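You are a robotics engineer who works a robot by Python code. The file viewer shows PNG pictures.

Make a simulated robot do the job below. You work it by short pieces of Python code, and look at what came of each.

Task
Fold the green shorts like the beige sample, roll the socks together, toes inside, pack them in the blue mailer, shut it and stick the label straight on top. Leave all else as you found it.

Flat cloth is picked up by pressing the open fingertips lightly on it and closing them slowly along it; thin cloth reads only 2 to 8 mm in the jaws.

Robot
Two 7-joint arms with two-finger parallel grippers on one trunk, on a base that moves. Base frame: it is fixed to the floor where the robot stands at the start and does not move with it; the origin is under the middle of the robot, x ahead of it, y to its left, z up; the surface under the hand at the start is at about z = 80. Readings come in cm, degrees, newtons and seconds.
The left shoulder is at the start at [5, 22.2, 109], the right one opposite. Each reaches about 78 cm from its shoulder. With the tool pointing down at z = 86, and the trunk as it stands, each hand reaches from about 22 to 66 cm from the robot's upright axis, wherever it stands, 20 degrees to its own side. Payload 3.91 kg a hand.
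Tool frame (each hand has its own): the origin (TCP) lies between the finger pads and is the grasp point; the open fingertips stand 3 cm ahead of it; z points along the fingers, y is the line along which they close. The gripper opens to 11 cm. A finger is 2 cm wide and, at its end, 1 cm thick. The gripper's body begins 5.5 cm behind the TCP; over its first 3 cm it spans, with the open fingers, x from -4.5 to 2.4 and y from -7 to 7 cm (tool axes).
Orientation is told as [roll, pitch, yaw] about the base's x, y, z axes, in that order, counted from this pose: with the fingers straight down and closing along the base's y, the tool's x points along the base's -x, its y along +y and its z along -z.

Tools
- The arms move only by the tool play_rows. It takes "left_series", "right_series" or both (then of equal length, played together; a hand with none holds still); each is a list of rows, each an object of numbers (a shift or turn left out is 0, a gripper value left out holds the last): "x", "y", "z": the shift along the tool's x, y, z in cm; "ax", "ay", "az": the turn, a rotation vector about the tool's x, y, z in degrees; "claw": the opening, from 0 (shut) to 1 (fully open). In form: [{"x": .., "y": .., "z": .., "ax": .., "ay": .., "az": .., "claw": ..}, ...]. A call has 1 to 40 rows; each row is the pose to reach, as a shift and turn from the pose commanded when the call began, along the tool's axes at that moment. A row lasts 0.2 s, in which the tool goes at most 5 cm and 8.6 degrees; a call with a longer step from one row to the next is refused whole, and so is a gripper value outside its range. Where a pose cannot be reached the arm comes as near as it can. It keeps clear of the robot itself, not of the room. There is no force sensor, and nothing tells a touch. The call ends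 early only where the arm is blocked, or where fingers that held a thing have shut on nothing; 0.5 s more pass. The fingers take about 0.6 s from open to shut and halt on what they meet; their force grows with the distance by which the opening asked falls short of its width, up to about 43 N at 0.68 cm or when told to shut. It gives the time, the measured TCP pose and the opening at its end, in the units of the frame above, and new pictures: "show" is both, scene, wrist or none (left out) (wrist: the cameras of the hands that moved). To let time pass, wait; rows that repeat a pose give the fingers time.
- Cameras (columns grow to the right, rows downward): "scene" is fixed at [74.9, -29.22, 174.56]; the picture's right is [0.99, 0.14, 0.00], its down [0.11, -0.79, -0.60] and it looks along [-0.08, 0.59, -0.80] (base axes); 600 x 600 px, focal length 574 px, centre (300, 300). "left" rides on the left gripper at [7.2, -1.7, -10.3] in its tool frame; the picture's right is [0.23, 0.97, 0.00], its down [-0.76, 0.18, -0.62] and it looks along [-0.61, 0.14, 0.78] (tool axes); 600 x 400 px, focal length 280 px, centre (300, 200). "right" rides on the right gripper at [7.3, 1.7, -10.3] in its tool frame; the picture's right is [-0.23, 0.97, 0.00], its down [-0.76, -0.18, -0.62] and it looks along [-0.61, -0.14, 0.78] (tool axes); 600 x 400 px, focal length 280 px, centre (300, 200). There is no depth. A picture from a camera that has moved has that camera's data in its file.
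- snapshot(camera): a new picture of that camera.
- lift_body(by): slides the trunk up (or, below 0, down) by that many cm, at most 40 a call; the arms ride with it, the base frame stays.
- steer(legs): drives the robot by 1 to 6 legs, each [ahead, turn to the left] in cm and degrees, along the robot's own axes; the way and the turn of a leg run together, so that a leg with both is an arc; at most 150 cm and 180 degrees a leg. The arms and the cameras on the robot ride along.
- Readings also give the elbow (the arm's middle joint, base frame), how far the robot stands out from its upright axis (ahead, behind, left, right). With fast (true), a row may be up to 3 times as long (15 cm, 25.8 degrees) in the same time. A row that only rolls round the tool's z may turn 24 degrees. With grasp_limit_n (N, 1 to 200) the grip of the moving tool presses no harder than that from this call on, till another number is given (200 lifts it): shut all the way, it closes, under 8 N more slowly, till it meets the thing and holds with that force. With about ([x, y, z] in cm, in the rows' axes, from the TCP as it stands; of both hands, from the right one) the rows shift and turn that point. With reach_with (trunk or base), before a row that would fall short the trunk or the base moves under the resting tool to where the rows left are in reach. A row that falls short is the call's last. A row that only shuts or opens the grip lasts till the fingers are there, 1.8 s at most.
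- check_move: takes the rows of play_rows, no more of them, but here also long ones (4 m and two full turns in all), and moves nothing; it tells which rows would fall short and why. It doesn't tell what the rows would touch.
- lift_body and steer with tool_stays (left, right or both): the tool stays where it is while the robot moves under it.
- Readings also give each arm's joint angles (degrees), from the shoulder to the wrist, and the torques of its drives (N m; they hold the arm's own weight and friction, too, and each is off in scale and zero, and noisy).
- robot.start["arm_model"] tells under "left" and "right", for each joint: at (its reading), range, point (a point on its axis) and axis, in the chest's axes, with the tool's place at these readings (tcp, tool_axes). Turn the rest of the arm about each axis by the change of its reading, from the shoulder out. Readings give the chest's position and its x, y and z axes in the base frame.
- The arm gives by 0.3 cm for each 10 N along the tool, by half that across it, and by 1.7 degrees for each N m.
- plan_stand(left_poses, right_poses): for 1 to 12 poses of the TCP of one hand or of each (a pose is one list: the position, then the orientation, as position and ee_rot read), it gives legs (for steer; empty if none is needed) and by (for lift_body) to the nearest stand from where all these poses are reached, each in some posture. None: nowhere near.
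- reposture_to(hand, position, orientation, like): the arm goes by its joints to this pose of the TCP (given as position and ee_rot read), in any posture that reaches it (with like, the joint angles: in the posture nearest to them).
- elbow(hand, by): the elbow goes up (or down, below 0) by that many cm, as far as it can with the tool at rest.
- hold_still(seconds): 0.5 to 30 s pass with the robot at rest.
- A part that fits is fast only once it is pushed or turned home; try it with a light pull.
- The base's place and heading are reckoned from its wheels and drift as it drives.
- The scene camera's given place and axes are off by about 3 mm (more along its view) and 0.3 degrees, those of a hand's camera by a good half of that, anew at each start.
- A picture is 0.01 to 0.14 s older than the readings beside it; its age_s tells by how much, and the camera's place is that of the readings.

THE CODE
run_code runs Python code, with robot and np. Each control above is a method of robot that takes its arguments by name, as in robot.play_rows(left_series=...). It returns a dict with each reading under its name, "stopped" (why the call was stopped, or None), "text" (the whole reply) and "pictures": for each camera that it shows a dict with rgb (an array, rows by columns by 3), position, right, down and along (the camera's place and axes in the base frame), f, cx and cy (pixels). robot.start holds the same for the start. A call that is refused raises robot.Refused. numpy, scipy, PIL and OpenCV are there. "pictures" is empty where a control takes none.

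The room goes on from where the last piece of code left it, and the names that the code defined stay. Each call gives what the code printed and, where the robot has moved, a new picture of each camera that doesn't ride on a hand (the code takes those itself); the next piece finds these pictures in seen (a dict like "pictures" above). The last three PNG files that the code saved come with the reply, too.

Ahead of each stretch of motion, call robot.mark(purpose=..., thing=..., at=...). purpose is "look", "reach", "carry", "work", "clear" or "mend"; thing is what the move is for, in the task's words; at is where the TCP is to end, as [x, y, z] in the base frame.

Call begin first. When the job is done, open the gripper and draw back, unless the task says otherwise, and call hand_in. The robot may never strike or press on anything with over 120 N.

Request:
begin()

```text
The code runs in /workdir/runs/start0.
clock: 0.0
left_position: [46.88, 28.41, 94.69]
left_ee_rot: [0.0, -0.1, 0.0]
left_grip_width: 11.0
left_joint angles: [92.3, 54.7, -84.5, 94.8, 91.9, -97.2, 40.3]
left_joint torques: [11.79, 0.54, 6.44, -0.11, 0.15, -0.06, 0.07]
left_elbow: [23.8, 45.4, 110.0]
right_position: [40.17, -4.07, 104.29]
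right_ee_rot: [0.0, 0.2, -0.3]
right_grip_width: 11.0
right_joint angles: [114.8, 21.5, -93.4, 96.1, -66.3, 93.4, -105.0]
right_joint torques: [14.93, 0.35, 5.6, -3.33, -0.08, -0.17, 0.05]
right_elbow: [30.9, -31.3, 120.8]
trunk travel left (down, up): [-33.2, 15.0]
robot x, y, heading: [0.09, -0.08, 0.2]
stands out: [52.0, 29.0, 52.0, 37.0]
chest position: [-0.0, -0.0, 109.02]
chest axes: [[1.0, 0.0, 0.0], [0.0, 1.0, 0.0], [0.0, 0.0, 1.0]]
at 0 s; pictures: scene
```

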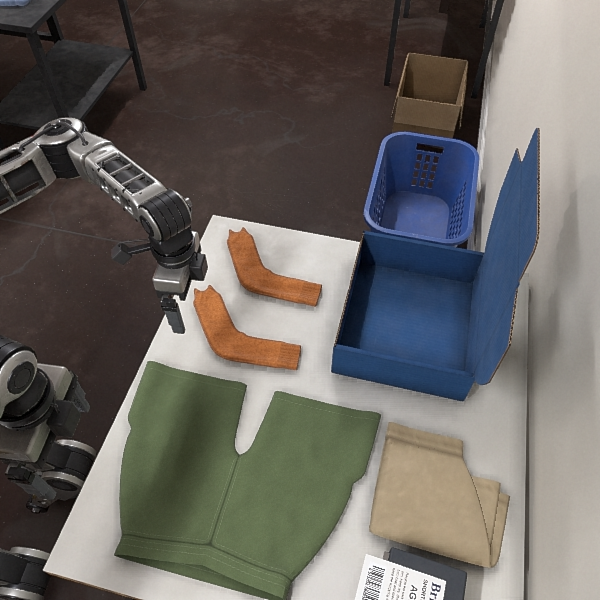

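```python
from PIL import Image
import json
print(robot.start.keys())
print(robot.start['text'])
print(robot.start['arm_model'])
S0=robot.start['pictures']['scene']
for k,v in S0.items():
    if k!='rgb': print(k,v)
def save(p,name,scale=1,box=None):
    im=Image.fromarray(p['rgb'] if isinstance(p,dict) else p)
    if box: im=im.crop(box)
    if scale!=1: im=im.resize((int(im.width*scale),int(im.height*scale)),Image.LANCZOS)
    im.save(name)
save(S0,'s0.png',2)
L0=robot.snapshot(camera='left')['pictures']['left']
R0=robot.snapshot(camera='right')['pictures']['right']
save(L0,'l0.png',2);save(R0,'r0.png',2)
```

```text
dict_keys(['stopped', 'text', 'clock', 'left_position', 'left_ee_rot', 'left_grip_width', 'left_joint angles', 'left_joint torques', 'left_elbow', 'right_position', 'right_ee_rot', 'right_grip_width', 'right_joint angles', 'right_joint torques', 'right_elbow', 'trunk travel left (down, up)', 'robot x, y, heading', 'stands out', 'chest position', 'chest axes', 'pictures', 'arm_model'])
clock: 0.0
left_position: [46.88, 28.41, 94.69]
left_ee_rot: [0.0, -0.1, 0.0]
left_grip_width: 11.0
left_joint angles: [92.3, 54.7, -84.5, 94.8, 91.9, -97.2, 40.3]
left_joint torques: [11.79, 0.54, 6.44, -0.11, 0.15, -0.06, 0.07]
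left_elbow: [23.8, 45.4, 110.0]
right_position: [40.17, -4.07, 104.29]
right_ee_rot: [0.0, 0.2, -0.3]
right_grip_width: 11.0
right_joint angles: [114.8, 21.5, -93.4, 96.1, -66.3, 93.4, -105.0]
right_joint torques: [14.93, 0.35, 5.6, -3.33, -0.08, -0.17, 0.05]
right_elbow: [30.9, -31.3, 120.8]
trunk travel left (down, up): [-33.2, 15.0]
robot x, y, heading: [0.09, -0.08, 0.2]
stands out: [52.0, 29.0, 52.0, 37.0]
chest position: [-0.0, -0.0, 109.02]
chest axes: [[1.0, 0.0, 0.0], [0.0, 1.0, 0.0], [0.0, 0.0, 1.0]]
{'left': {'at': [92.32, 54.7, -84.48, 94.85, 91.92, -97.25, 40.35], 'range': [[-66.0, 170.0], [-23.0, 147.0], [-147.0, 147.0], [2.0, 144.0], [-164.0, 164.0], [-115.0, 115.0], [-172.0, 172.0]], 'point': [[5.0, 15.78, 0.0], [5.0, 22.22, 0.0], [10.15, 29.51, 0.21], [23.8, 45.36, 0.95], [32.05, 40.97, 2.19], [46.86, 28.4, 4.67], [46.87, 28.4, -0.83]], 'axis': [[0.0, -1.0, 0.0], [-0.0405, 0.0, 0.9992], [-0.5774, -0.8161, -0.0234], [0.1187, -0.0555, -0.9914], [-0.7561, 0.6421, -0.1265], [-0.6472, -0.7623, -0.001], [-0.001, -0.0005, 1.0]], 'slides': [False, False, False, False, False, False, False], 'tcp': [46.88, 28.41, -14.33], 'tool_axes': [[-1.0, -0.0003, -0.001], [-0.0003, 1.0, 0.0005], [0.001, 0.0005, -1.0]]}, 'right': {'at': [114.8, 21.47, -93.38, 96.12, -66.31, 93.38, -105.05], 'range': [[-66.0, 170.0], [-23.0, 147.0], [-147.0, 147.0], [2.0, 144.0], [-164.0, 164.0], [-115.0, 115.0], [-172.0, 172.0]], 'point': [[5.0, -15.78, 0.0], [5.0, -22.22, 0.0], [12.54, -25.49, 3.49], [30.85, -31.26, 11.82], [35.04, -22.92, 13.15], [40.22, -4.06, 14.27], [40.21, -4.07, 8.77]], 'axis': [[0.0, -1.0, 0.0], [0.4195, 0.0, -0.9078], [0.8448, -0.3661, 0.3904], [-0.3992, 0.0548, 0.9152], [0.2643, 0.9627, 0.0576], [-0.9644, 0.2646, 0.0025], [-0.0028, -0.0006, -1.0]], 'slides': [False,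 False, False, False, False, False, False], 'tcp': [40.17, -4.07, -4.73], 'tool_axes': [[-1.0, 0.0052, 0.0028], [0.0052, 1.0, -0.0006], [-0.0028, -0.0006, -1.0]]}}
position [ 74.9  -29.22 174.56]
right [0.9904 0.138  0.    ]
down [ 0.1104 -0.7925 -0.5998]
along [-0.0828  0.594  -0.8002]
f 573.9
cx 300.0
cy 300.0
age_s 0.11
at 0 s; pictures: s0.png, l0.png, r0.png
```

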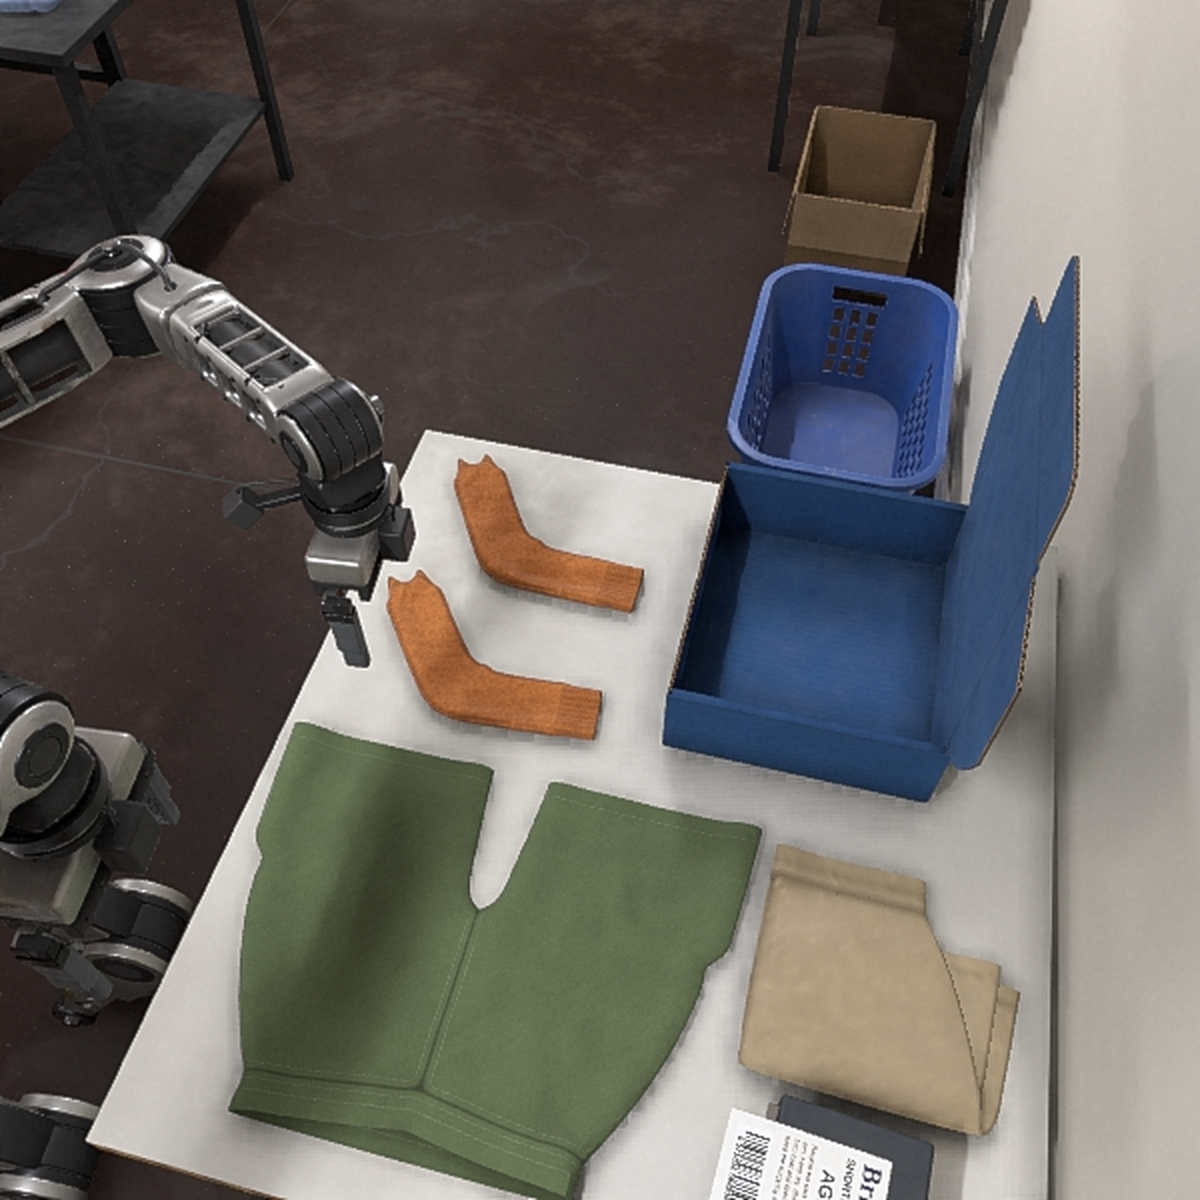

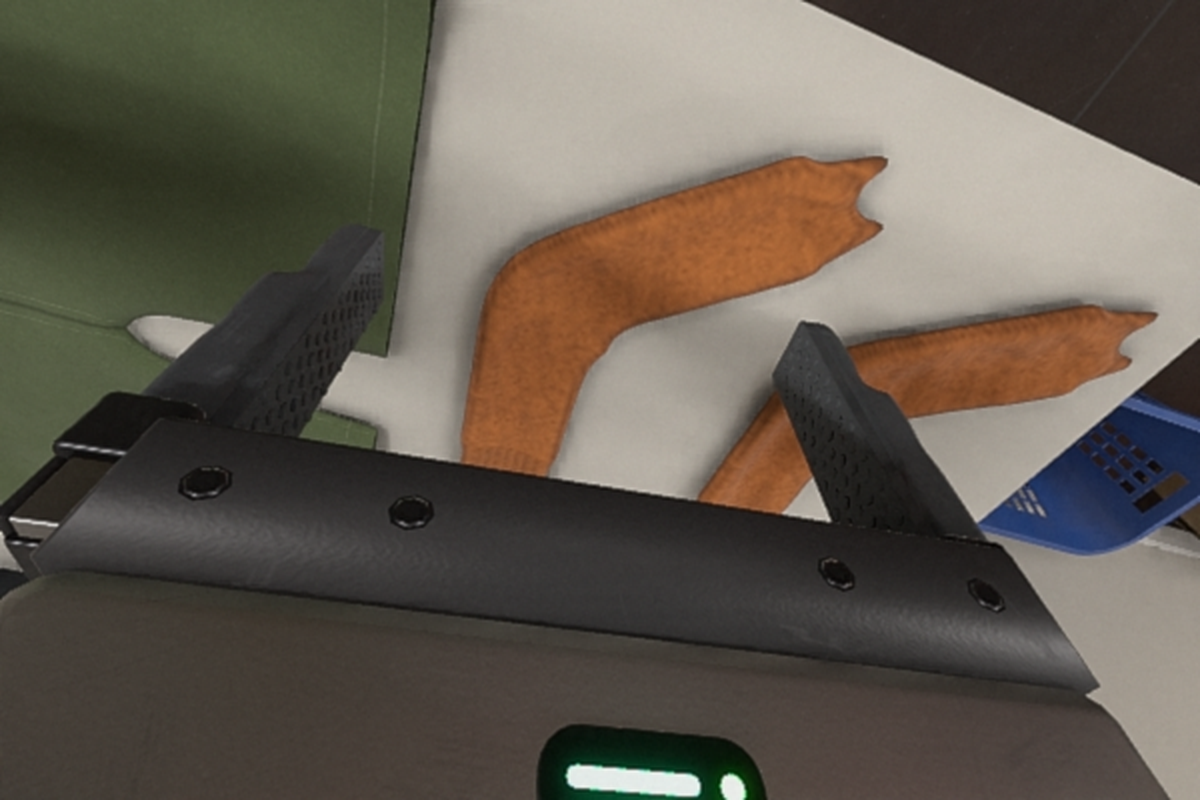

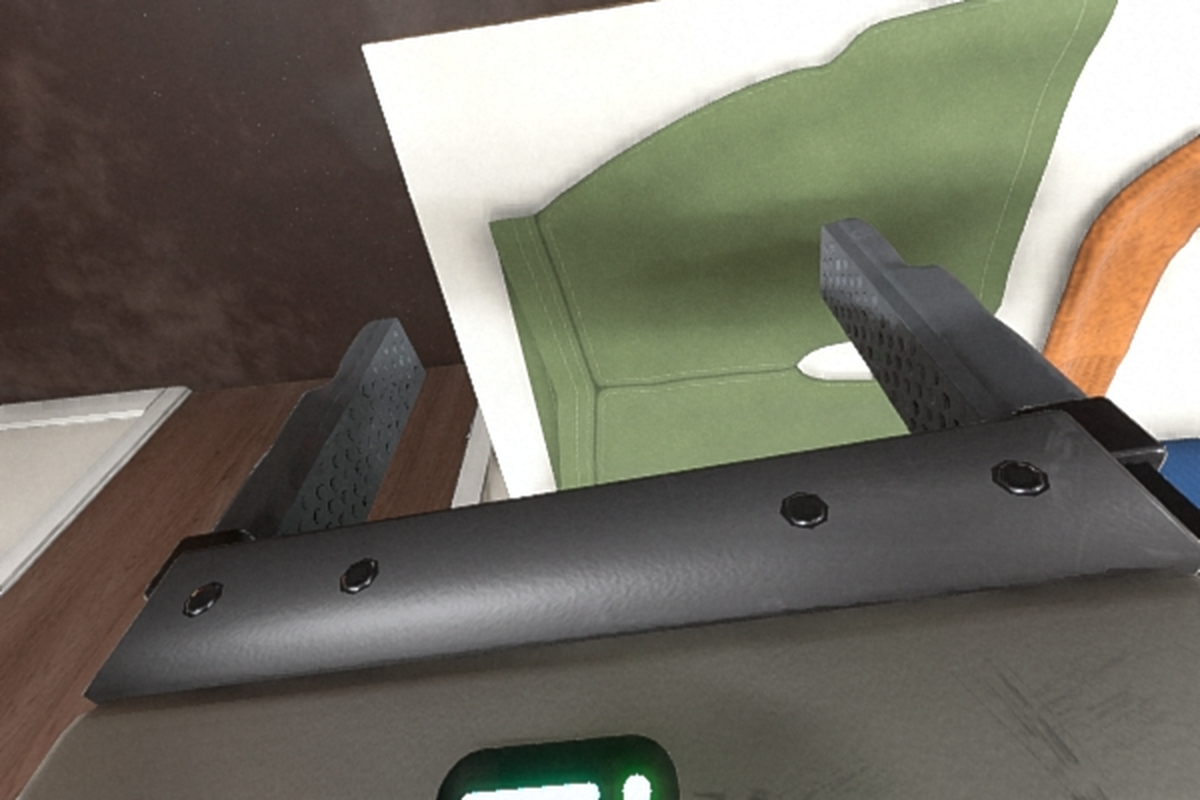

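```python
import cv2
from PIL import ImageDraw
def ray(p,u,v):
    d=np.array(p['along'])+np.array(p['right'])*(u-p['cx'])/p['f']+np.array(p['down'])*(v-p['cy'])/p['f']
    return np.array(p['position'],float),d/np.linalg.norm(d)
def onz(p,u,v,z=80):
    o,d=ray(p,u,v); return o+d*(z-o[2])/d[2]
def proj(p,P):
    P=np.array(P,float)-np.array(p['position'])
    a=P@np.array(p['along'])
    return np.stack([p['cx']+p['f']*(P@np.array(p['right']))/a,p['cy']+p['f']*(P@np.array(p['down']))/a],-1)
def tri(obs):
    A=np.zeros((3,3));b=np.zeros(3);rs=[]
    for p,u,v in obs:
        o,d=ray(p,u,v);M=np.eye(3)-np.outer(d,d);A+=M;b+=M@o;rs.append((M,o))
    X=np.linalg.solve(A,b)
    return X,[round(float(np.linalg.norm(M@(X-o))),2) for M,o in rs]
def ortho(p,name,xr=(30,110),yr=(-25,65),z=80,s=12,grid=5,pts=None):
    # x to the right, y up
    W=int((xr[1]-xr[0])*s);H=int((yr[1]-yr[0])*s)
    X,Y=np.meshgrid(xr[0]+(np.arange(W)+.5)/s,yr[1]-(np.arange(H)+.5)/s)
    P=np.stack([X,Y,np.full_like(X,z)],-1)
    uv=proj(p,P).astype(np.float32)
    a=(P-np.array(p['position']))@np.array(p['along'])
    uv[a<=0]=-100
    im=cv2.remap(np.ascontiguousarray(p['rgb']),uv[...,0]-.5,uv[...,1]-.5,cv2.INTER_CUBIC)
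    im=Image.fromarray(im).convert('RGB');d=ImageDraw.Draw(im,'RGBA')
    if grid:
        for x in range(int(np.ceil(xr[0]/grid))*grid,int(xr[1])+1,grid):
            d.line([((x-xr[0])*s,0),((x-xr[0])*s,H)],fill=(255,0,0,60));d.text(((x-xr[0])*s+2,2),str(x),fill=(255,255,0,255))
        for y in range(int(np.ceil(yr[0]/grid))*grid,int(yr[1])+1,grid):
            d.line([(0,(yr[1]-y)*s),(W,(yr[1]-y)*s)],fill=(255,0,0,60));d.text((2,(yr[1]-y)*s+2),str(y),fill=(255,255,0,255))
    if pts is not None:
        for q in pts:
            cx=(q[0]-xr[0])*s;cy=(yr[1]-q[1])*s
            d.ellipse([cx-3,cy-3,cx+3,cy+3],outline=(0,255,255,255))
    im.save(name);return im
ortho(S0,'o0.png',xr=(25,115),yr=(-25,70))
save(S0,'c1.png',5,(350,400,540,600))
save(S0,'c2.png',4,(320,110,560,420))
# table height
print(tri([(S0,427/2,431/2),(L0,1230/2,245/2)]))
print('corner',tri([(S0,87/2,1140/2),(R0,363/2,45/2)]))
print('crotch',tri([(S0,479/2,908/2),(R0,797/2,366/2),(L0,126/2,327/2)]))
print('toe',tri([(S0,390/2,577/2),(L0,887/2,160/2)]))
print('toe',tri([(S0,420/2,570/2),(L0,883/2,227/2)]))
print('toe',tri([(S0,460/2,458/2),(L0,1157/2,314/2)]))
print('hem',tri([(S0,493/2,770/2),(L0,387/2,356/2)]))
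print('waist',tri([(S0,230/2,1109/2),(R0,491/2,222/2)]))
```

```text
(array([42.92375462, 60.18209627, 80.09907936]), [1.64, 1.64])
corner (array([ 33.56298808, -15.27617306,  80.02285147]), [0.02, 0.02])
crotch (array([59.53894931,  6.58817121, 80.45442999]), [0.12, 0.16, 0.08])
toe (array([43.41442343, 39.61005757, 81.44106597]), [0.21, 0.21])
toe (array([46.09714183, 41.33237   , 80.84595161]), [0.24, 0.24])
toe (array([46.98122952, 57.72355921, 80.43902883]), [0.46, 0.46])
hem (array([58.12636638, 19.67661072, 80.76147154]), [0.04, 0.04])
waist (array([ 43.85410595, -11.80646908,  80.82072384]), [0.0, 0.0])
at 0 s; pictures: o0.png, c1.png, c2.png
```

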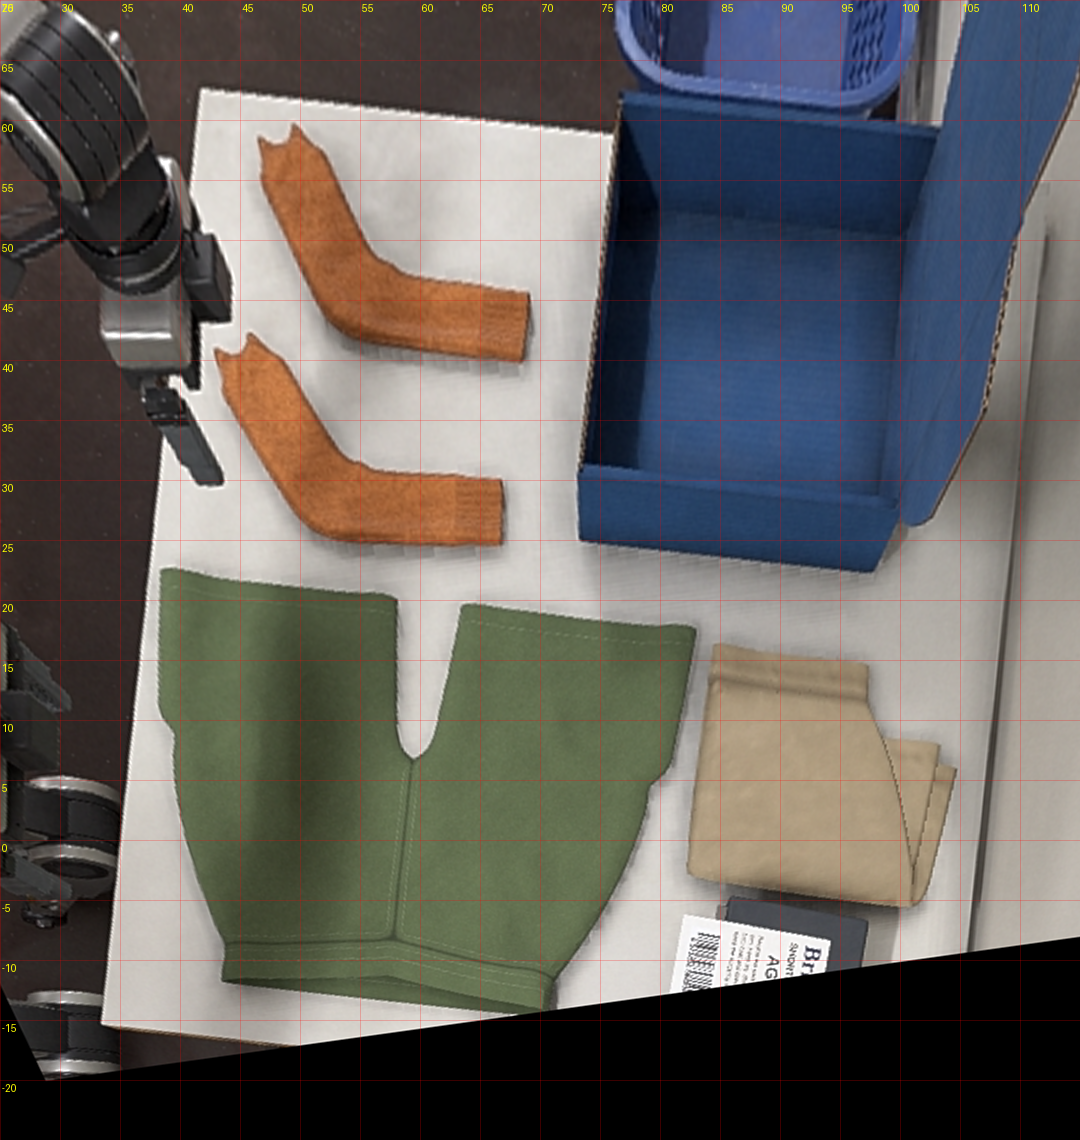

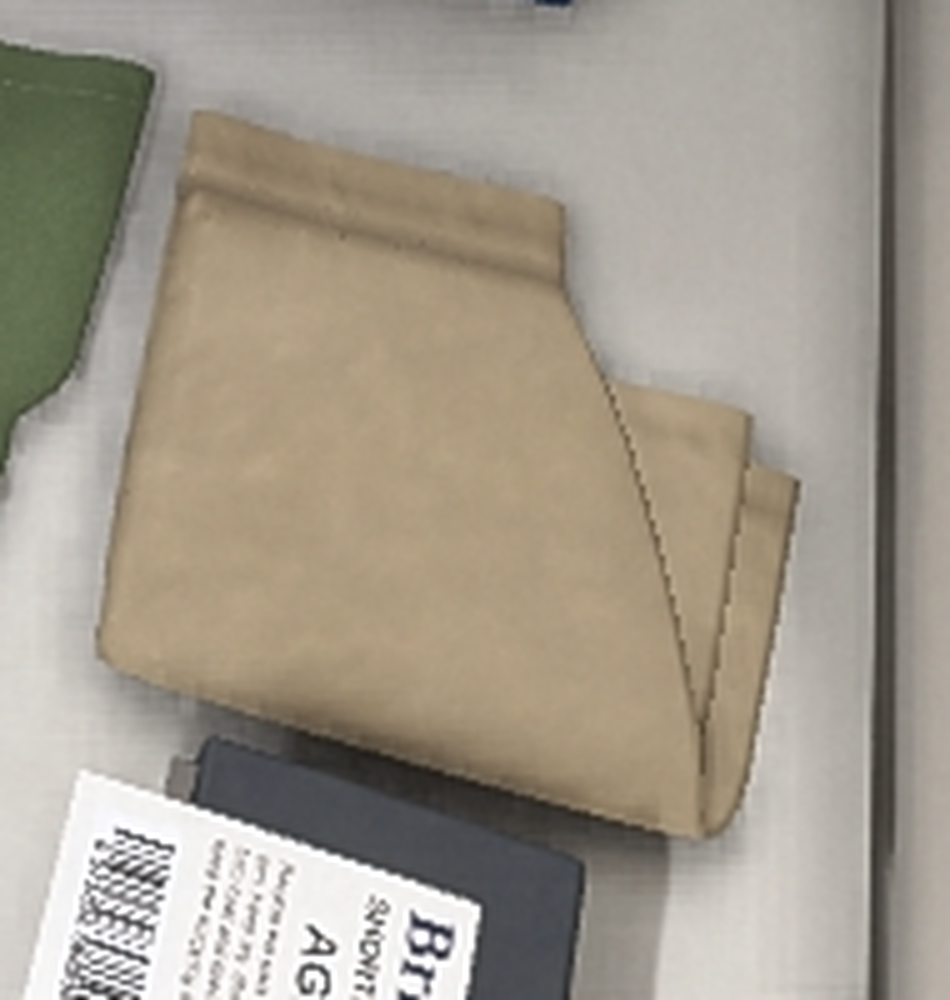

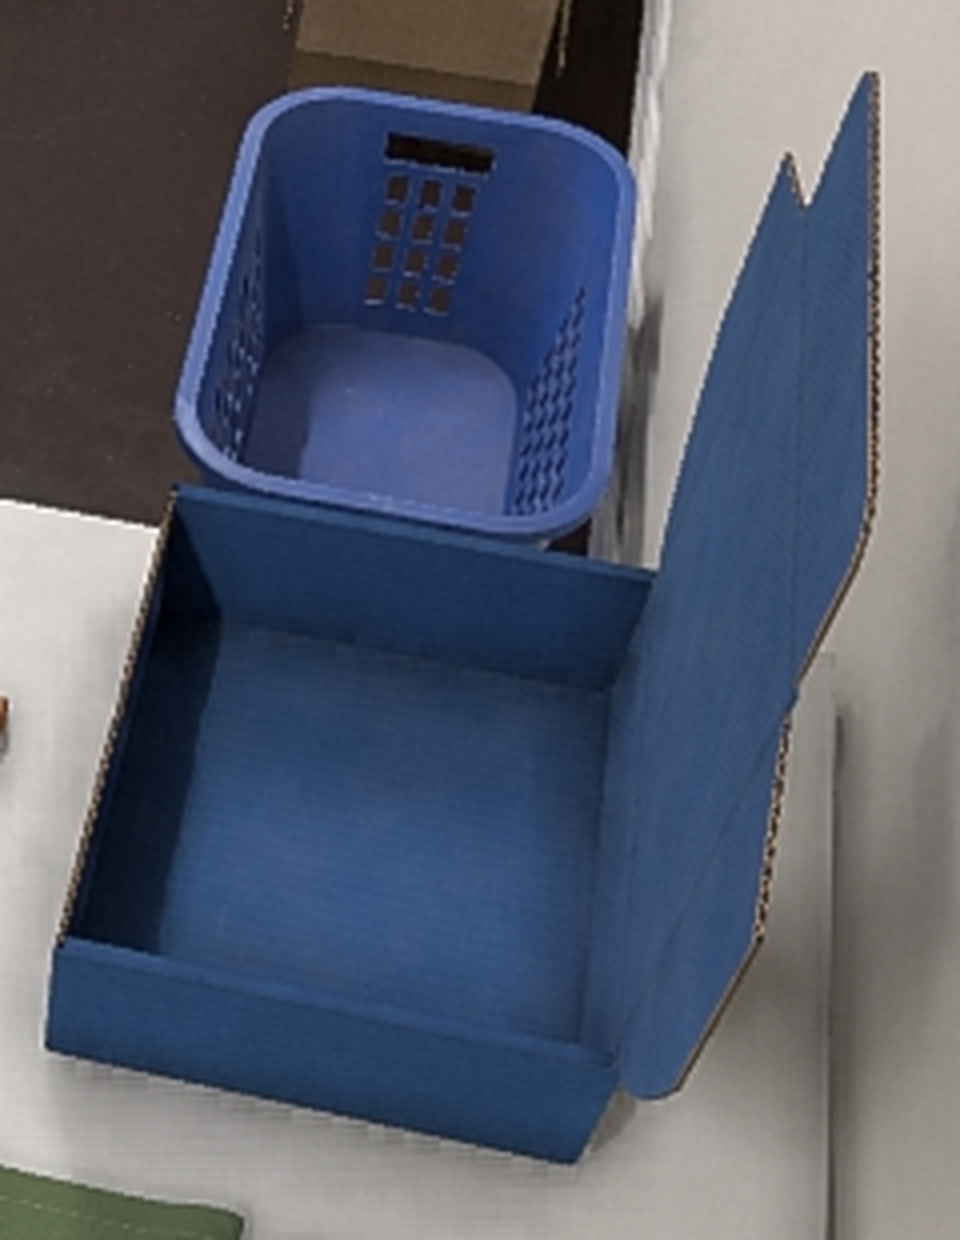

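```python
save(S0,'c1.png',5,(0,330,160,600))
for z in (0,10,20,30):
    print(z,[np.round(onz(S0,u,v,z),1) for u,v in [(97,455),(75,440),(65,485),(45,560),(35,508)]])
# mailer
for n,(u,v) in dict(bl=(320+47/4,110+1047/4),br=(320+577/4,110+1162/4),fl=(320+222/4,110+620/4),fr=(320+608/4,110+688/4)).items():
    print(n,np.round(onz(S0,u,v,80),2))
for z in (87,88,89,90):
    print(z,[np.round(onz(S0,320+u/4,110+v/4,z),1) for u,v in [(55,945),(620,1060),(175,487),(657,572)]])
print(robot.plan_stand(left_poses=[[80,17,83,0,0,0],[42,20,83,0,0,0]],right_poses=[[70,-10,83,0,0,0],[46,-10,83,0,0,0]]))
```

```text
0 [array([ 1.7, 30.9,  0. ]), array([-7. , 34.7,  0. ]), array([-4.6, 20.3,  0. ]), array([-2.1, -0.9,  0. ]), array([-10.9,  12.5,   0. ])]
10 [array([ 5.9, 27.4, 10. ]), array([-2.3, 31. , 10. ]), array([-0.1, 17.5, 10. ]), array([ 2.3, -2.6, 10. ]), array([-6. , 10.1, 10. ])]
20 [array([10.1, 24. , 20. ]), array([ 2.4, 27.4, 20. ]), array([ 4.5, 14.7, 20. ]), array([ 6.7, -4.2, 20. ]), array([-1.1,  7.7, 20. ])]
30 [array([14.3, 20.5, 30. ]), array([ 7.1, 23.7, 30. ]), array([ 9. , 11.8, 30. ]), array([11.1, -5.8, 30. ]), array([ 3.9,  5.3, 30. ])]
bl [73.37 25.08 80.  ]
br [97.88 22.46 80.  ]
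fl [79.95 52.57 80.  ]
fr [100.38  50.68  80.  ]
87 [array([73.3, 26.3, 87. ]), array([98.2, 23.9, 87. ]), array([76.6, 55.3, 87. ]), array([101.3,  52.8,  87. ])]
88 [array([73.3, 25.7, 88. ]), array([97.9, 23.2, 88. ]), array([76.6, 54.3, 88. ]), array([101. ,  51.8,  88. ])]
89 [array([73.3, 25.1, 89. ]), array([97.7, 22.6, 89. ]), array([76.6, 53.4, 89. ]), array([100.7,  50.9,  89. ])]
90 [array([73.3, 24.4, 90. ]), array([97.4, 22. , 90. ]), array([76.5, 52.4, 90. ]), array([100.4,  50. ,  90. ])]
{'stopped': None, 'text': 'legs: [[0.0, 45.0], [31.82, 0.0], [0.0, -60.0]]\nby: 0.0', 'legs': [[0.0, 45.0], [31.82, 0.0], [0.0, -60.0]], 'by': 0.0, 'pictures': {}}
at 0 s; pictures: scene, c1.png
```

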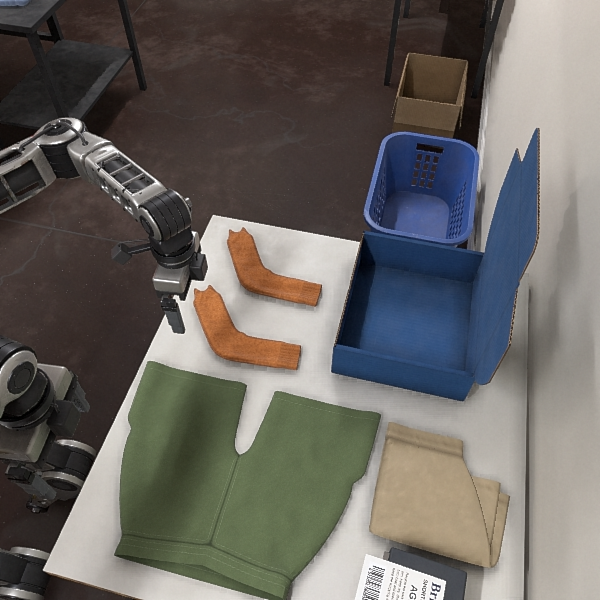

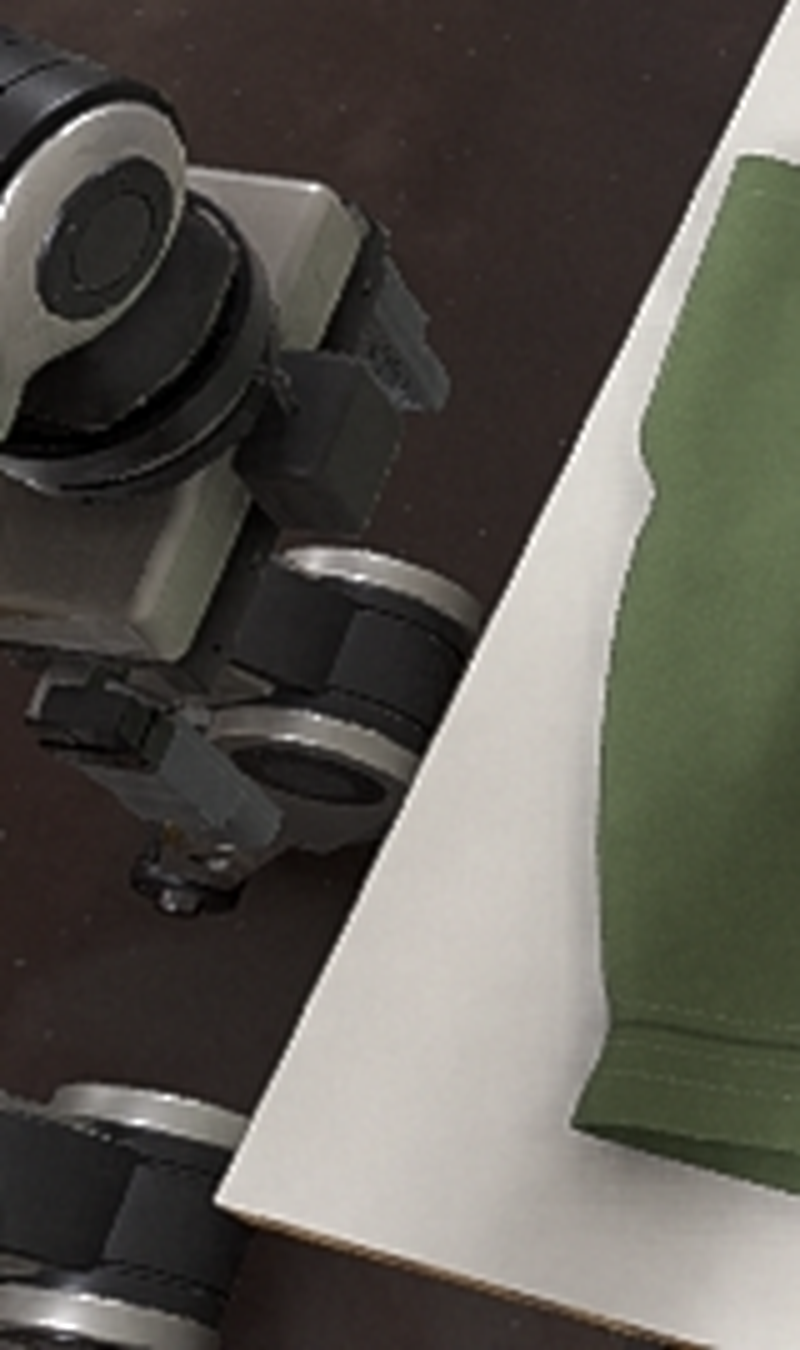

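```python
from scipy.spatial.transform import Rotation as Rot, Slerp
from scipy.interpolate import CubicSpline, PchipInterpolator
TA=-6.0
RT=Rot.from_euler('z',TA,degrees=True).as_matrix()   # table frame -> base frame
R0m=np.diag([-1.,1,-1])
def T2B(p): return RT@np.array(p,float)
def B2T(p): return RT.T@np.array(p,float)
def camT(p):
    q=dict(p)
    for k in ('position','right','down','along'): q[k]=RT.T@np.array(p[k],float)
    return q
def rpy2R(e): return Rot.from_euler('xyz',e,degrees=True).as_matrix()@R0m
def R2rpy(R): return Rot.from_matrix(R@R0m.T).as_euler('xyz',degrees=True)
def Rx(a): return Rot.from_euler('x',a,degrees=True).as_matrix()
def Ry(a): return Rot.from_euler('y',a,degrees=True).as_matrix()
def Rz(a): return Rot.from_euler('z',a,degrees=True).as_matrix()
def ori(yaw=0,tilt=0,roll=0,spin=0):
    # table frame. tilt>0: fingers point toward heading 'yaw'; roll>0: fingers lean to the left of it; spin about tool z
    return Rz(yaw)@Ry(-tilt)@Rx(roll)@R0m@Rz(spin)
ST={'last':robot.start}
CMD={};CLAW={'left':1.0,'right':1.0}
def meas(h,r=None):
    r=r or ST['last']
    return B2T(r[h+'_position']),RT.T@rpy2R(r[h+'_ee_rot'])
def sync(*hs):
    for h in hs or ('left','right'): CMD[h]=meas(h)
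sync()
def rows_of(h,poses):
    p0,R0=CMD[h];rows=[];prev=np.zeros(3)
    for p,R,c in poses:
        d=R0.T@(np.array(p)-p0);rv=Rot.from_matrix(R0.T@R).as_rotvec()
        n=np.linalg.norm(rv)
        if n>1e-6:
            alt=rv*(n-2*np.pi)/n
            if np.linalg.norm(alt-prev)<np.linalg.norm(rv-prev): rv=alt
        prev=rv;rv=np.degrees(rv)
        row=dict(x=float(d[0]),y=float(d[1]),z=float(d[2]),ax=float(rv[0]),ay=float(rv[1]),az=float(rv[2]))
        if c is not None: row['claw']=float(np.clip(c,0,1))
        rows.append(row)
    return rows
def path(h,wps,n=None,v=3.5,w=7.0,start=None,ease=True):
    """smooth path through waypoints [(p,R,claw)] -> list of poses"""
    p0,R0=start[:2] if start else CMD[h]
    c0=start[2] if start and start[2] is not None else CLAW[h]
    P=[np.array(p0,float)];Rs=[R0];C=[c0]
    for p,R,c in wps:
        P.append(np.array(p,float) if p is not None else P[-1]);Rs.append(R if R is not None else Rs[-1]);C.append(c if c is not None else C[-1])
    P=np.array(P);rr=Rot.from_matrix(np.array(Rs))
    seg=[max(np.linalg.norm(P[i+1]-P[i])/v,np.degrees((rr[i].inv()*rr[i+1]).magnitude())/w,abs(C[i+1]-C[i])*3,1e-3) for i in range(len(P)-1)]
    t=np.r_[0,np.cumsum(seg)]
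    if n is None: n=max(2,int(np.ceil(t[-1]*(1.25 if ease else 1))))
    s=np.arange(1,n+1)/n
    if ease:
        a=0.2;vm=1/(1-a)
        s=np.where(s<a,vm*s*s/(2*a),np.where(s>1-a,1-vm*(1-s)**2/(2*a),vm*(s-a/2)))
    tt=np.clip(s*t[-1],0,t[-1])
    pp=PchipInterpolator(t,P)(tt);RR=Slerp(t,rr)(tt).as_matrix();cc=np.interp(tt,t,C)
    chg=any(abs(c-c0)>1e-9 for c in C)
    return [(pp[i],RR[i],cc[i] if chg else None) for i in range(n)]
def both(lw,rw,**k):
    n=max(len(path('left',lw,**k)),len(path('right',rw,**k)))
    return path('left',lw,n=n,**k),path('right',rw,n=n,**k)
def report(r):
    for h in ('left','right'):
        p,R=meas(h,r);e=p-CMD[h][0]
        print(h,'T',np.round(p,2),'err',np.round(e,2),'rot err %.1f'%np.degrees(Rot.from_matrix(R.T@CMD[h][1]).magnitude()),'z',np.round(R[:,2],2),'w',r[h+'_grip_width'],'q',r[h+'_joint angles'],'elb',np.round(B2T(r[h+'_elbow']),0))
    b=r['robot x, y, heading'];print('base T',np.round(B2T([b[0],b[1],0])[:2],1),'hd',round(b[2]-TA,1),'chest z',r['chest position'][2],'out',r['stands out'],'stopped',r['stopped'],'t',r['clock'])
def check(L=None,R=None):
    k={}
    if L:k['left_series']=rows_of('left',L)
    if R:k['right_series']=rows_of('right',R)
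    r=robot.check_move(**k);print(r['text']);return r
def play(L=None,R=None,quiet=False,**k):
    if L and R:
        n=max(len(L),len(R));L=L+[(L[-1][0],L[-1][1],None)]*(n-len(L));R=R+[(R[-1][0],R[-1][1],None)]*(n-len(R))
    if L:k['left_series']=rows_of('left',L)
    if R:k['right_series']=rows_of('right',R)
    r=robot.play_rows(**k);ST['last']=r
    for h,S in (('left',L),('right',R)):
        if S:
            CMD[h]=(np.array(S[-1][0]),S[-1][1])
            cs=[c for _,_,c in S if c is not None]
            if cs: CLAW[h]=cs[-1]
    if not quiet or r['stopped']: report(r)
    if r['stopped']: print(r['text']); sync(*[h for h,S in (('left',L),('right',R)) if S])
    return r
def mark(purpose,thing,at): robot.mark(purpose=purpose,thing=thing,at=[round(float(a),1) for a in T2B(at)])
def snap(c): return camT(robot.snapshot(camera=c)['pictures'][c])
S0T,L0T,R0T=camT(S0),camT(L0),camT(R0)
ortho(S0T,'o0.png',xr=(30,110),yr=(-15,70),z=80.7,s=13)
ortho(R0T,'o1.png',xr=(30,75),yr=(-15,35),z=80.7,s=18)
ortho(L0T,'o2.png',xr=(30,75),yr=(15,70),z=80.7,s=18)
for z in (30,35,40,45,50):
    print(z,[np.round(onz(S0,u,v,z),1) for u,v in [(73,441),(61,481),(30,549),(19,591),(97,457)]])
```

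```text
30 [array([ 6.6, 23.4, 30. ]), array([ 7.6, 12.7, 30. ]), array([ 6.6, -4. , 30. ]), array([  7.9, -12.9,  30. ]), array([14.5, 20. , 30. ])]
35 [array([ 9. , 21.5, 35. ]), array([10. , 11.2, 35. ]), array([ 9. , -4.8, 35. ]), array([ 10.2, -13.5,  35. ]), array([16.6, 18.3, 35. ])]
40 [array([11.4, 19.7, 40. ]), array([12.3,  9.8, 40. ]), array([11.3, -5.7, 40. ]), array([ 12.5, -14. ,  40. ]), array([18.7, 16.6, 40. ])]
45 [array([13.7, 17.9, 45. ]), array([14.6,  8.3, 45. ]), array([13.7, -6.6, 45. ]), array([ 14.9, -14.6,  45. ]), array([20.8, 14.9, 45. ])]
50 [array([16.1, 16.1, 50. ]), array([16.9,  6.9, 50. ]), array([16.1, -7.5, 50. ]), array([ 17.2, -15.2,  50. ]), array([22.9, 13.2, 50. ])]
at 0 s; pictures: o0.png, o1.png, o2.png
```

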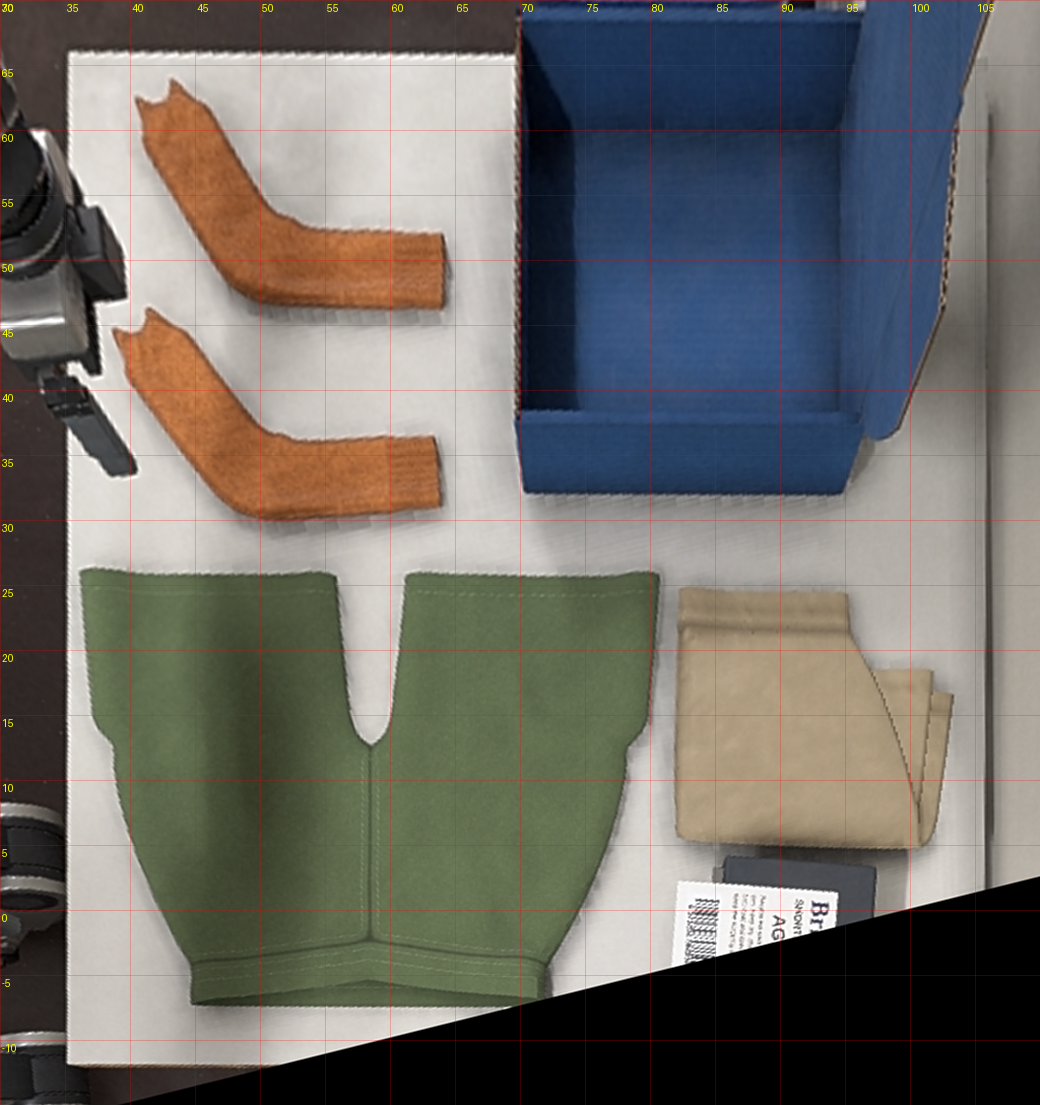

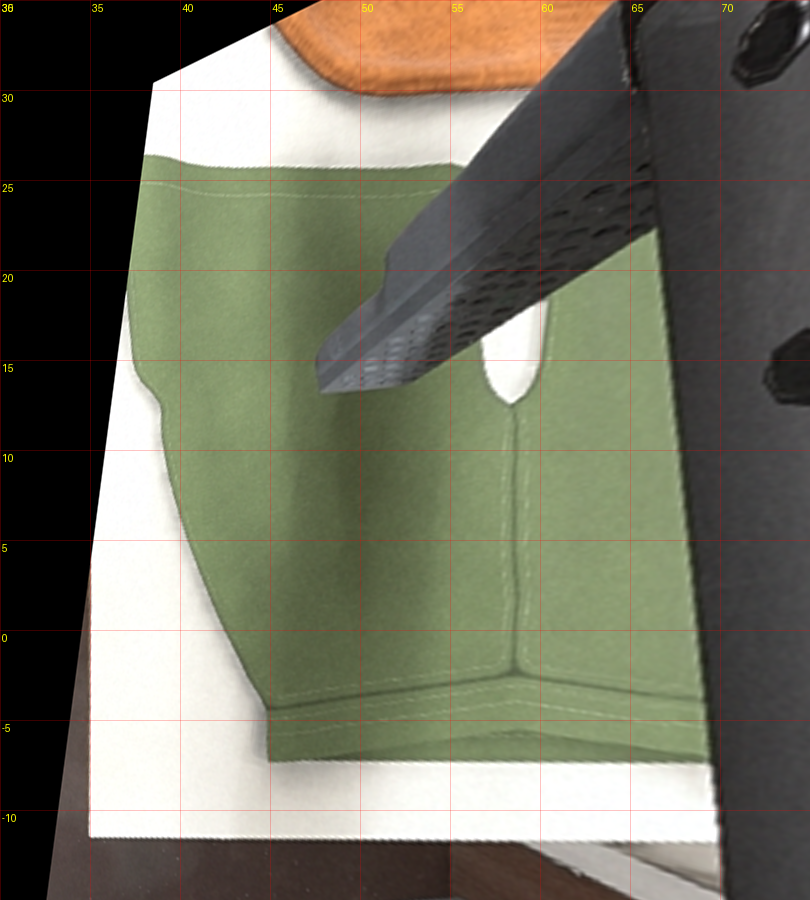

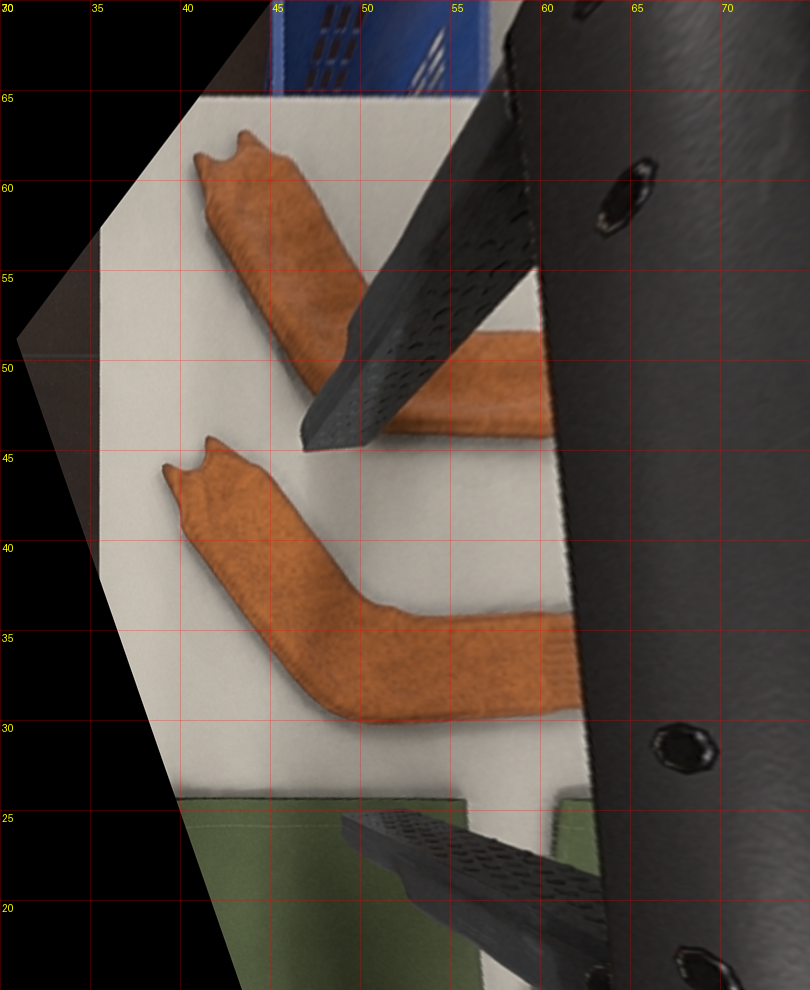

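```python
AM=robot.start['arm_model']
from scipy.optimize import least_squares
def fk(h,q):
    m=AM[h];R=np.eye(3);t=np.zeros(3);pts=[]
    for i in range(7):
        p=np.array(m['point'][i]);a=np.array(m['axis'][i]);a=a/np.linalg.norm(a)
        pts.append(R@p+t)
        Ri=Rot.from_rotvec(a*np.radians(q[i]-m['at'][i])).as_matrix()
        t=t+R@(p-Ri@p);R=R@Ri
    return R@np.array(m['tcp'])+t,R@np.array(m['tool_axes']).T,np.array(pts)
def stand_now():
    r=ST['last'];b=r['robot x, y, heading'];c=B2T(r['chest position'])
    ax=np.array(r['chest axes'][0]);return (c[0],c[1],np.degrees(np.arctan2(ax[1],ax[0]))-TA,c[2])
def ik(h,p,R,stand=None,q0=None,reg=0.002,margin=3):
    st=stand or stand_now();Rc=Rz(st[2]);c=np.array([st[0],st[1],st[3]])
    pc=Rc.T@(np.array(p)-c);Rr=Rc.T@R
    q0=np.array(q0 if q0 is not None else ST['last'][h+'_joint angles'],float)
    lo,hi=np.array(AM[h]['range']).T;lo=lo+margin;hi=hi-margin
    def f(q):
        a,B,_=fk(h,q);return np.r_[a-pc,20*Rot.from_matrix(B.T@Rr).as_rotvec(),reg*(q-q0)]
    s=least_squares(f,np.clip(q0,lo+.01,hi-.01),bounds=(lo,hi),max_nfev=80)
    e=f(s.x);pts=(Rc@fk(h,s.x)[2].T).T+c
    return s.x,round(float(np.linalg.norm(e[:3])),2),round(float(np.degrees(np.linalg.norm(e[3:6])/20)),1),pts
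def iksim(h,poses,stand=None,q0=None,every=1):
    q=q0
    for i,ps in enumerate(poses):
        q,e1,e2,pts=ik(h,ps[0],ps[1],stand,q)
        if i%every==0 or i==len(poses)-1 or e1>0.3 or e2>1: print(h,i,np.round(ps[0],1),np.round(q).astype(int),e1,e2,'elb',np.round(pts[3]),'wr',np.round(pts[5]))
    return q
print(stand_now())
gL=np.array([37.0,23.2,83.1]);gR=np.array([45.3,-4.0,83.1]);G=ori(0,45)
Lp,Rp=both([(gL+[0,0,3],G,4.0/11)],[(gR+[0,0,3],G,4.0/11)])
print(len(Lp));check(Lp,Rp)
ql=iksim('left',Lp,every=3);qr=iksim('right',Rp,every=3)
for st in [(19,12,0,109),(19,18,-8,109),(21,14,0,109),(19,12,0,104)]:
    print(st)
    for t in (0,-15,-25):
        print(t,ik('left',[77.5,22,86],ori(0,t),st,ql)[:3],ik('right',[69.5,-2.5,86],ori(0,t),st,qr)[1:3])
```

```text
(np.float64(0.0), np.float64(0.0), np.float64(6.0), np.float64(109.01999999999998))
9
every row is in reach
left 0 [43.4 32.8 94.4] [ 92  56 -84  98  91 -95  42] 0.0 0.0 elb [ 18.  48. 110.] wr [ 43.  33. 113.]
left 3 [40.8 28.9 91. ] [ 86  64 -86 121  73 -80  56] 0.0 0.0 elb [ 15.  50. 108.] wr [ 34.  29. 109.]
left 6 [38.  24.7 87.4] [ 75  66 -91 138  38 -72  76] 0.0 0.0 elb [ 13.  50. 105.] wr [ 26.  25. 102.]
left 8 [37.  23.2 86.1] [ 70  64 -95 141  22 -73  83] 0.32 0.3 elb [ 14.  50. 104.] wr [24. 23. 99.]
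right 0 [ 40.6  -0.  103.6] [ 115   22  -94   98  -68   92 -104] 0.0 0.0 elb [ 34. -28. 121.] wr [ 40.  -0. 123.]
right 3 [42.5 -1.6 96.5] [ 112   26 -103  114  -93   80  -90] 0.0 0.0 elb [ 34. -30. 119.] wr [ 36.  -2. 114.]
right 6 [44.5 -3.4 88.9] [ 104   26 -115  122 -128   78  -70] 0.0 0.0 elb [ 35. -30. 115.] wr [ 33.  -3. 104.]
right 8 [45.3 -4.  86.1] [  99   25 -120  123 -141   80  -62] 0.0 0.0 elb [ 36. -30. 112.] wr [ 32.  -4. 100.]
(19, 12, 0, 109)
0 (array([ 77.82836478,   9.73546267, -70.70930873,  48.61194947,
        69.61969105, -94.56632265,  36.01656247]), 0.0, 0.0) (0.0, 0.0)
-15 (array([  83.86647021,   -8.16935483,  -65.72903253,    8.06731875,
         68.24967612, -100.1890901 ,   15.83059727]), 0.62, 1.7) (0.0, 0.0)
-25 (array([  83.97219069,   -7.45015184,  -72.40192028,    7.90443716,
         77.25698562, -104.5231551 ,   15.89417983]), 2.34, 6.2) (0.0, 0.0)
(19, 18, -8, 109)
0 (array([ 76.99007075,  15.4874493 , -71.53721929,  56.46606964,
        71.27231134, -95.15331261,  46.09351439]), 0.0, 0.0) (0.0, 0.0)
-15 (array([  80.11107544,    0.69431988,  -62.62644944,   22.98731793,
         68.26685134, -104.26857497,   28.56926709]), 0.01, 0.0) (0.0, 0.0)
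-25 (array([  83.24822351,   -4.85184652,  -65.97195645,    7.93936867,
         73.39134224, -106.38202167,   21.34824249]), 1.4, 3.7) (0.0, 0.0)
(21, 14, 0, 109)
0 (array([ 77.07075589,  10.8402664 , -72.09609701,  56.06456231,
        70.81434724, -95.31771748,  42.32449535]), 0.0, 0.0) (0.0, 0.0)
-15 (array([  80.59859547,   -5.20823966,  -62.92589919,   20.38312934,
         66.69996908, -104.22220122,   23.98156237]), 0.01, 0.0) (0.0, 0.0)
-25 (array([  83.31802396,   -9.77044463,  -67.80350111,    7.86961629,
         73.35169397, -106.47183802,   18.1313363 ]), 1.52, 4.0) (0.0, 0.0)
(19, 12, 0, 104)
0 (array([ 82.44278603,   9.83487468, -69.17071948,  49.3694304 ,
        71.41726736, -99.6234813 ,  36.58988976]), 0.0, 0.0) (0.0, 0.0)
-15 (array([  88.53975006,   -8.30477566,  -61.97624611,    8.09862655,
         65.85917384, -105.43062443,   16.11205275]), 0.53, 1.4) (0.0, 0.0)
-25 (array([  88.62240631,   -7.5138121 ,  -70.86477081,    7.89821939,
         77.15798215, -109.56519025,   16.42633845]), 2.25, 5.8) (0.0, 0.0)
at 0 s; pictures: scene
```

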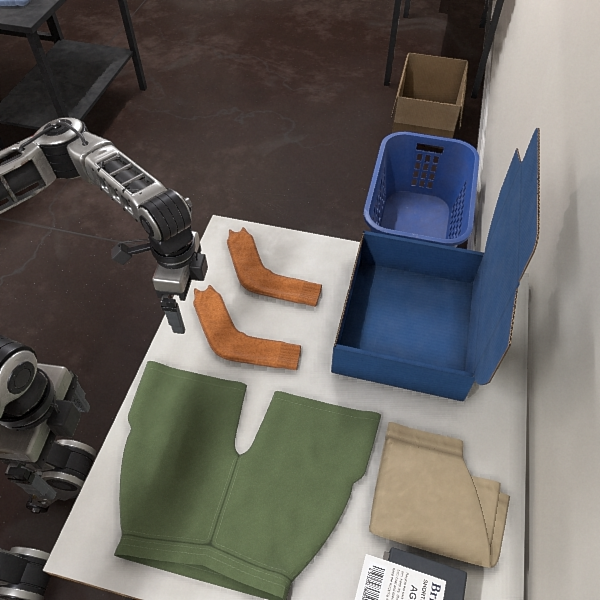

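```python
G=ori(0,40)
gL=np.array([37.3,23.2,83.2]);gR=np.array([45.6,-4.0,83.2])
Lp,Rp=both([(gL+[0,0,3],G,4.2/11)],[(gR+[0,0,3],G,4.2/11)])
check(Lp+[(gL,G,None)],Rp+[(gR,G,None)])
mark('reach','green shorts, near hem and waist corners',gL)
r=play(Lp,Rp)
print(r['left_joint torques'],r['right_joint torques'])
L1=snap('left');R1=snap('right');save(L1,'l.png',2);save(R1,'r.png',2)
```

```text
every row is in reach
left T [37.29 23.18 86.17] err [-0.01 -0.02 -0.03] rot err 0.1 z [ 0.64  0.   -0.77] w 4.2 q [72.3, 63.3, -92.7, 139.7, 31.3, -73.9, 79.5] elb [ 14.  50. 104.]
right T [45.61 -3.98 86.23] err [0.01 0.02 0.03] rot err 0.2 z [ 0.64  0.   -0.77] w 4.2 q [101.3, 25.4, -119.0, 120.6, -134.2, 75.9, -66.4] elb [ 36. -30. 113.]
base T [ 0.1 -0.1] hd 6.2 chest z 109.01 out [48.0, 29.0, 54.0, 40.0] stopped None t 2.1
[7.81, 1.85, 5.42, 2.15, -0.4, -0.03, 0.1] [13.95, 0.36, 5.14, -1.94, -0.63, -0.03, 0.01]
at 2 s; pictures: scene, l.png, r.png
```

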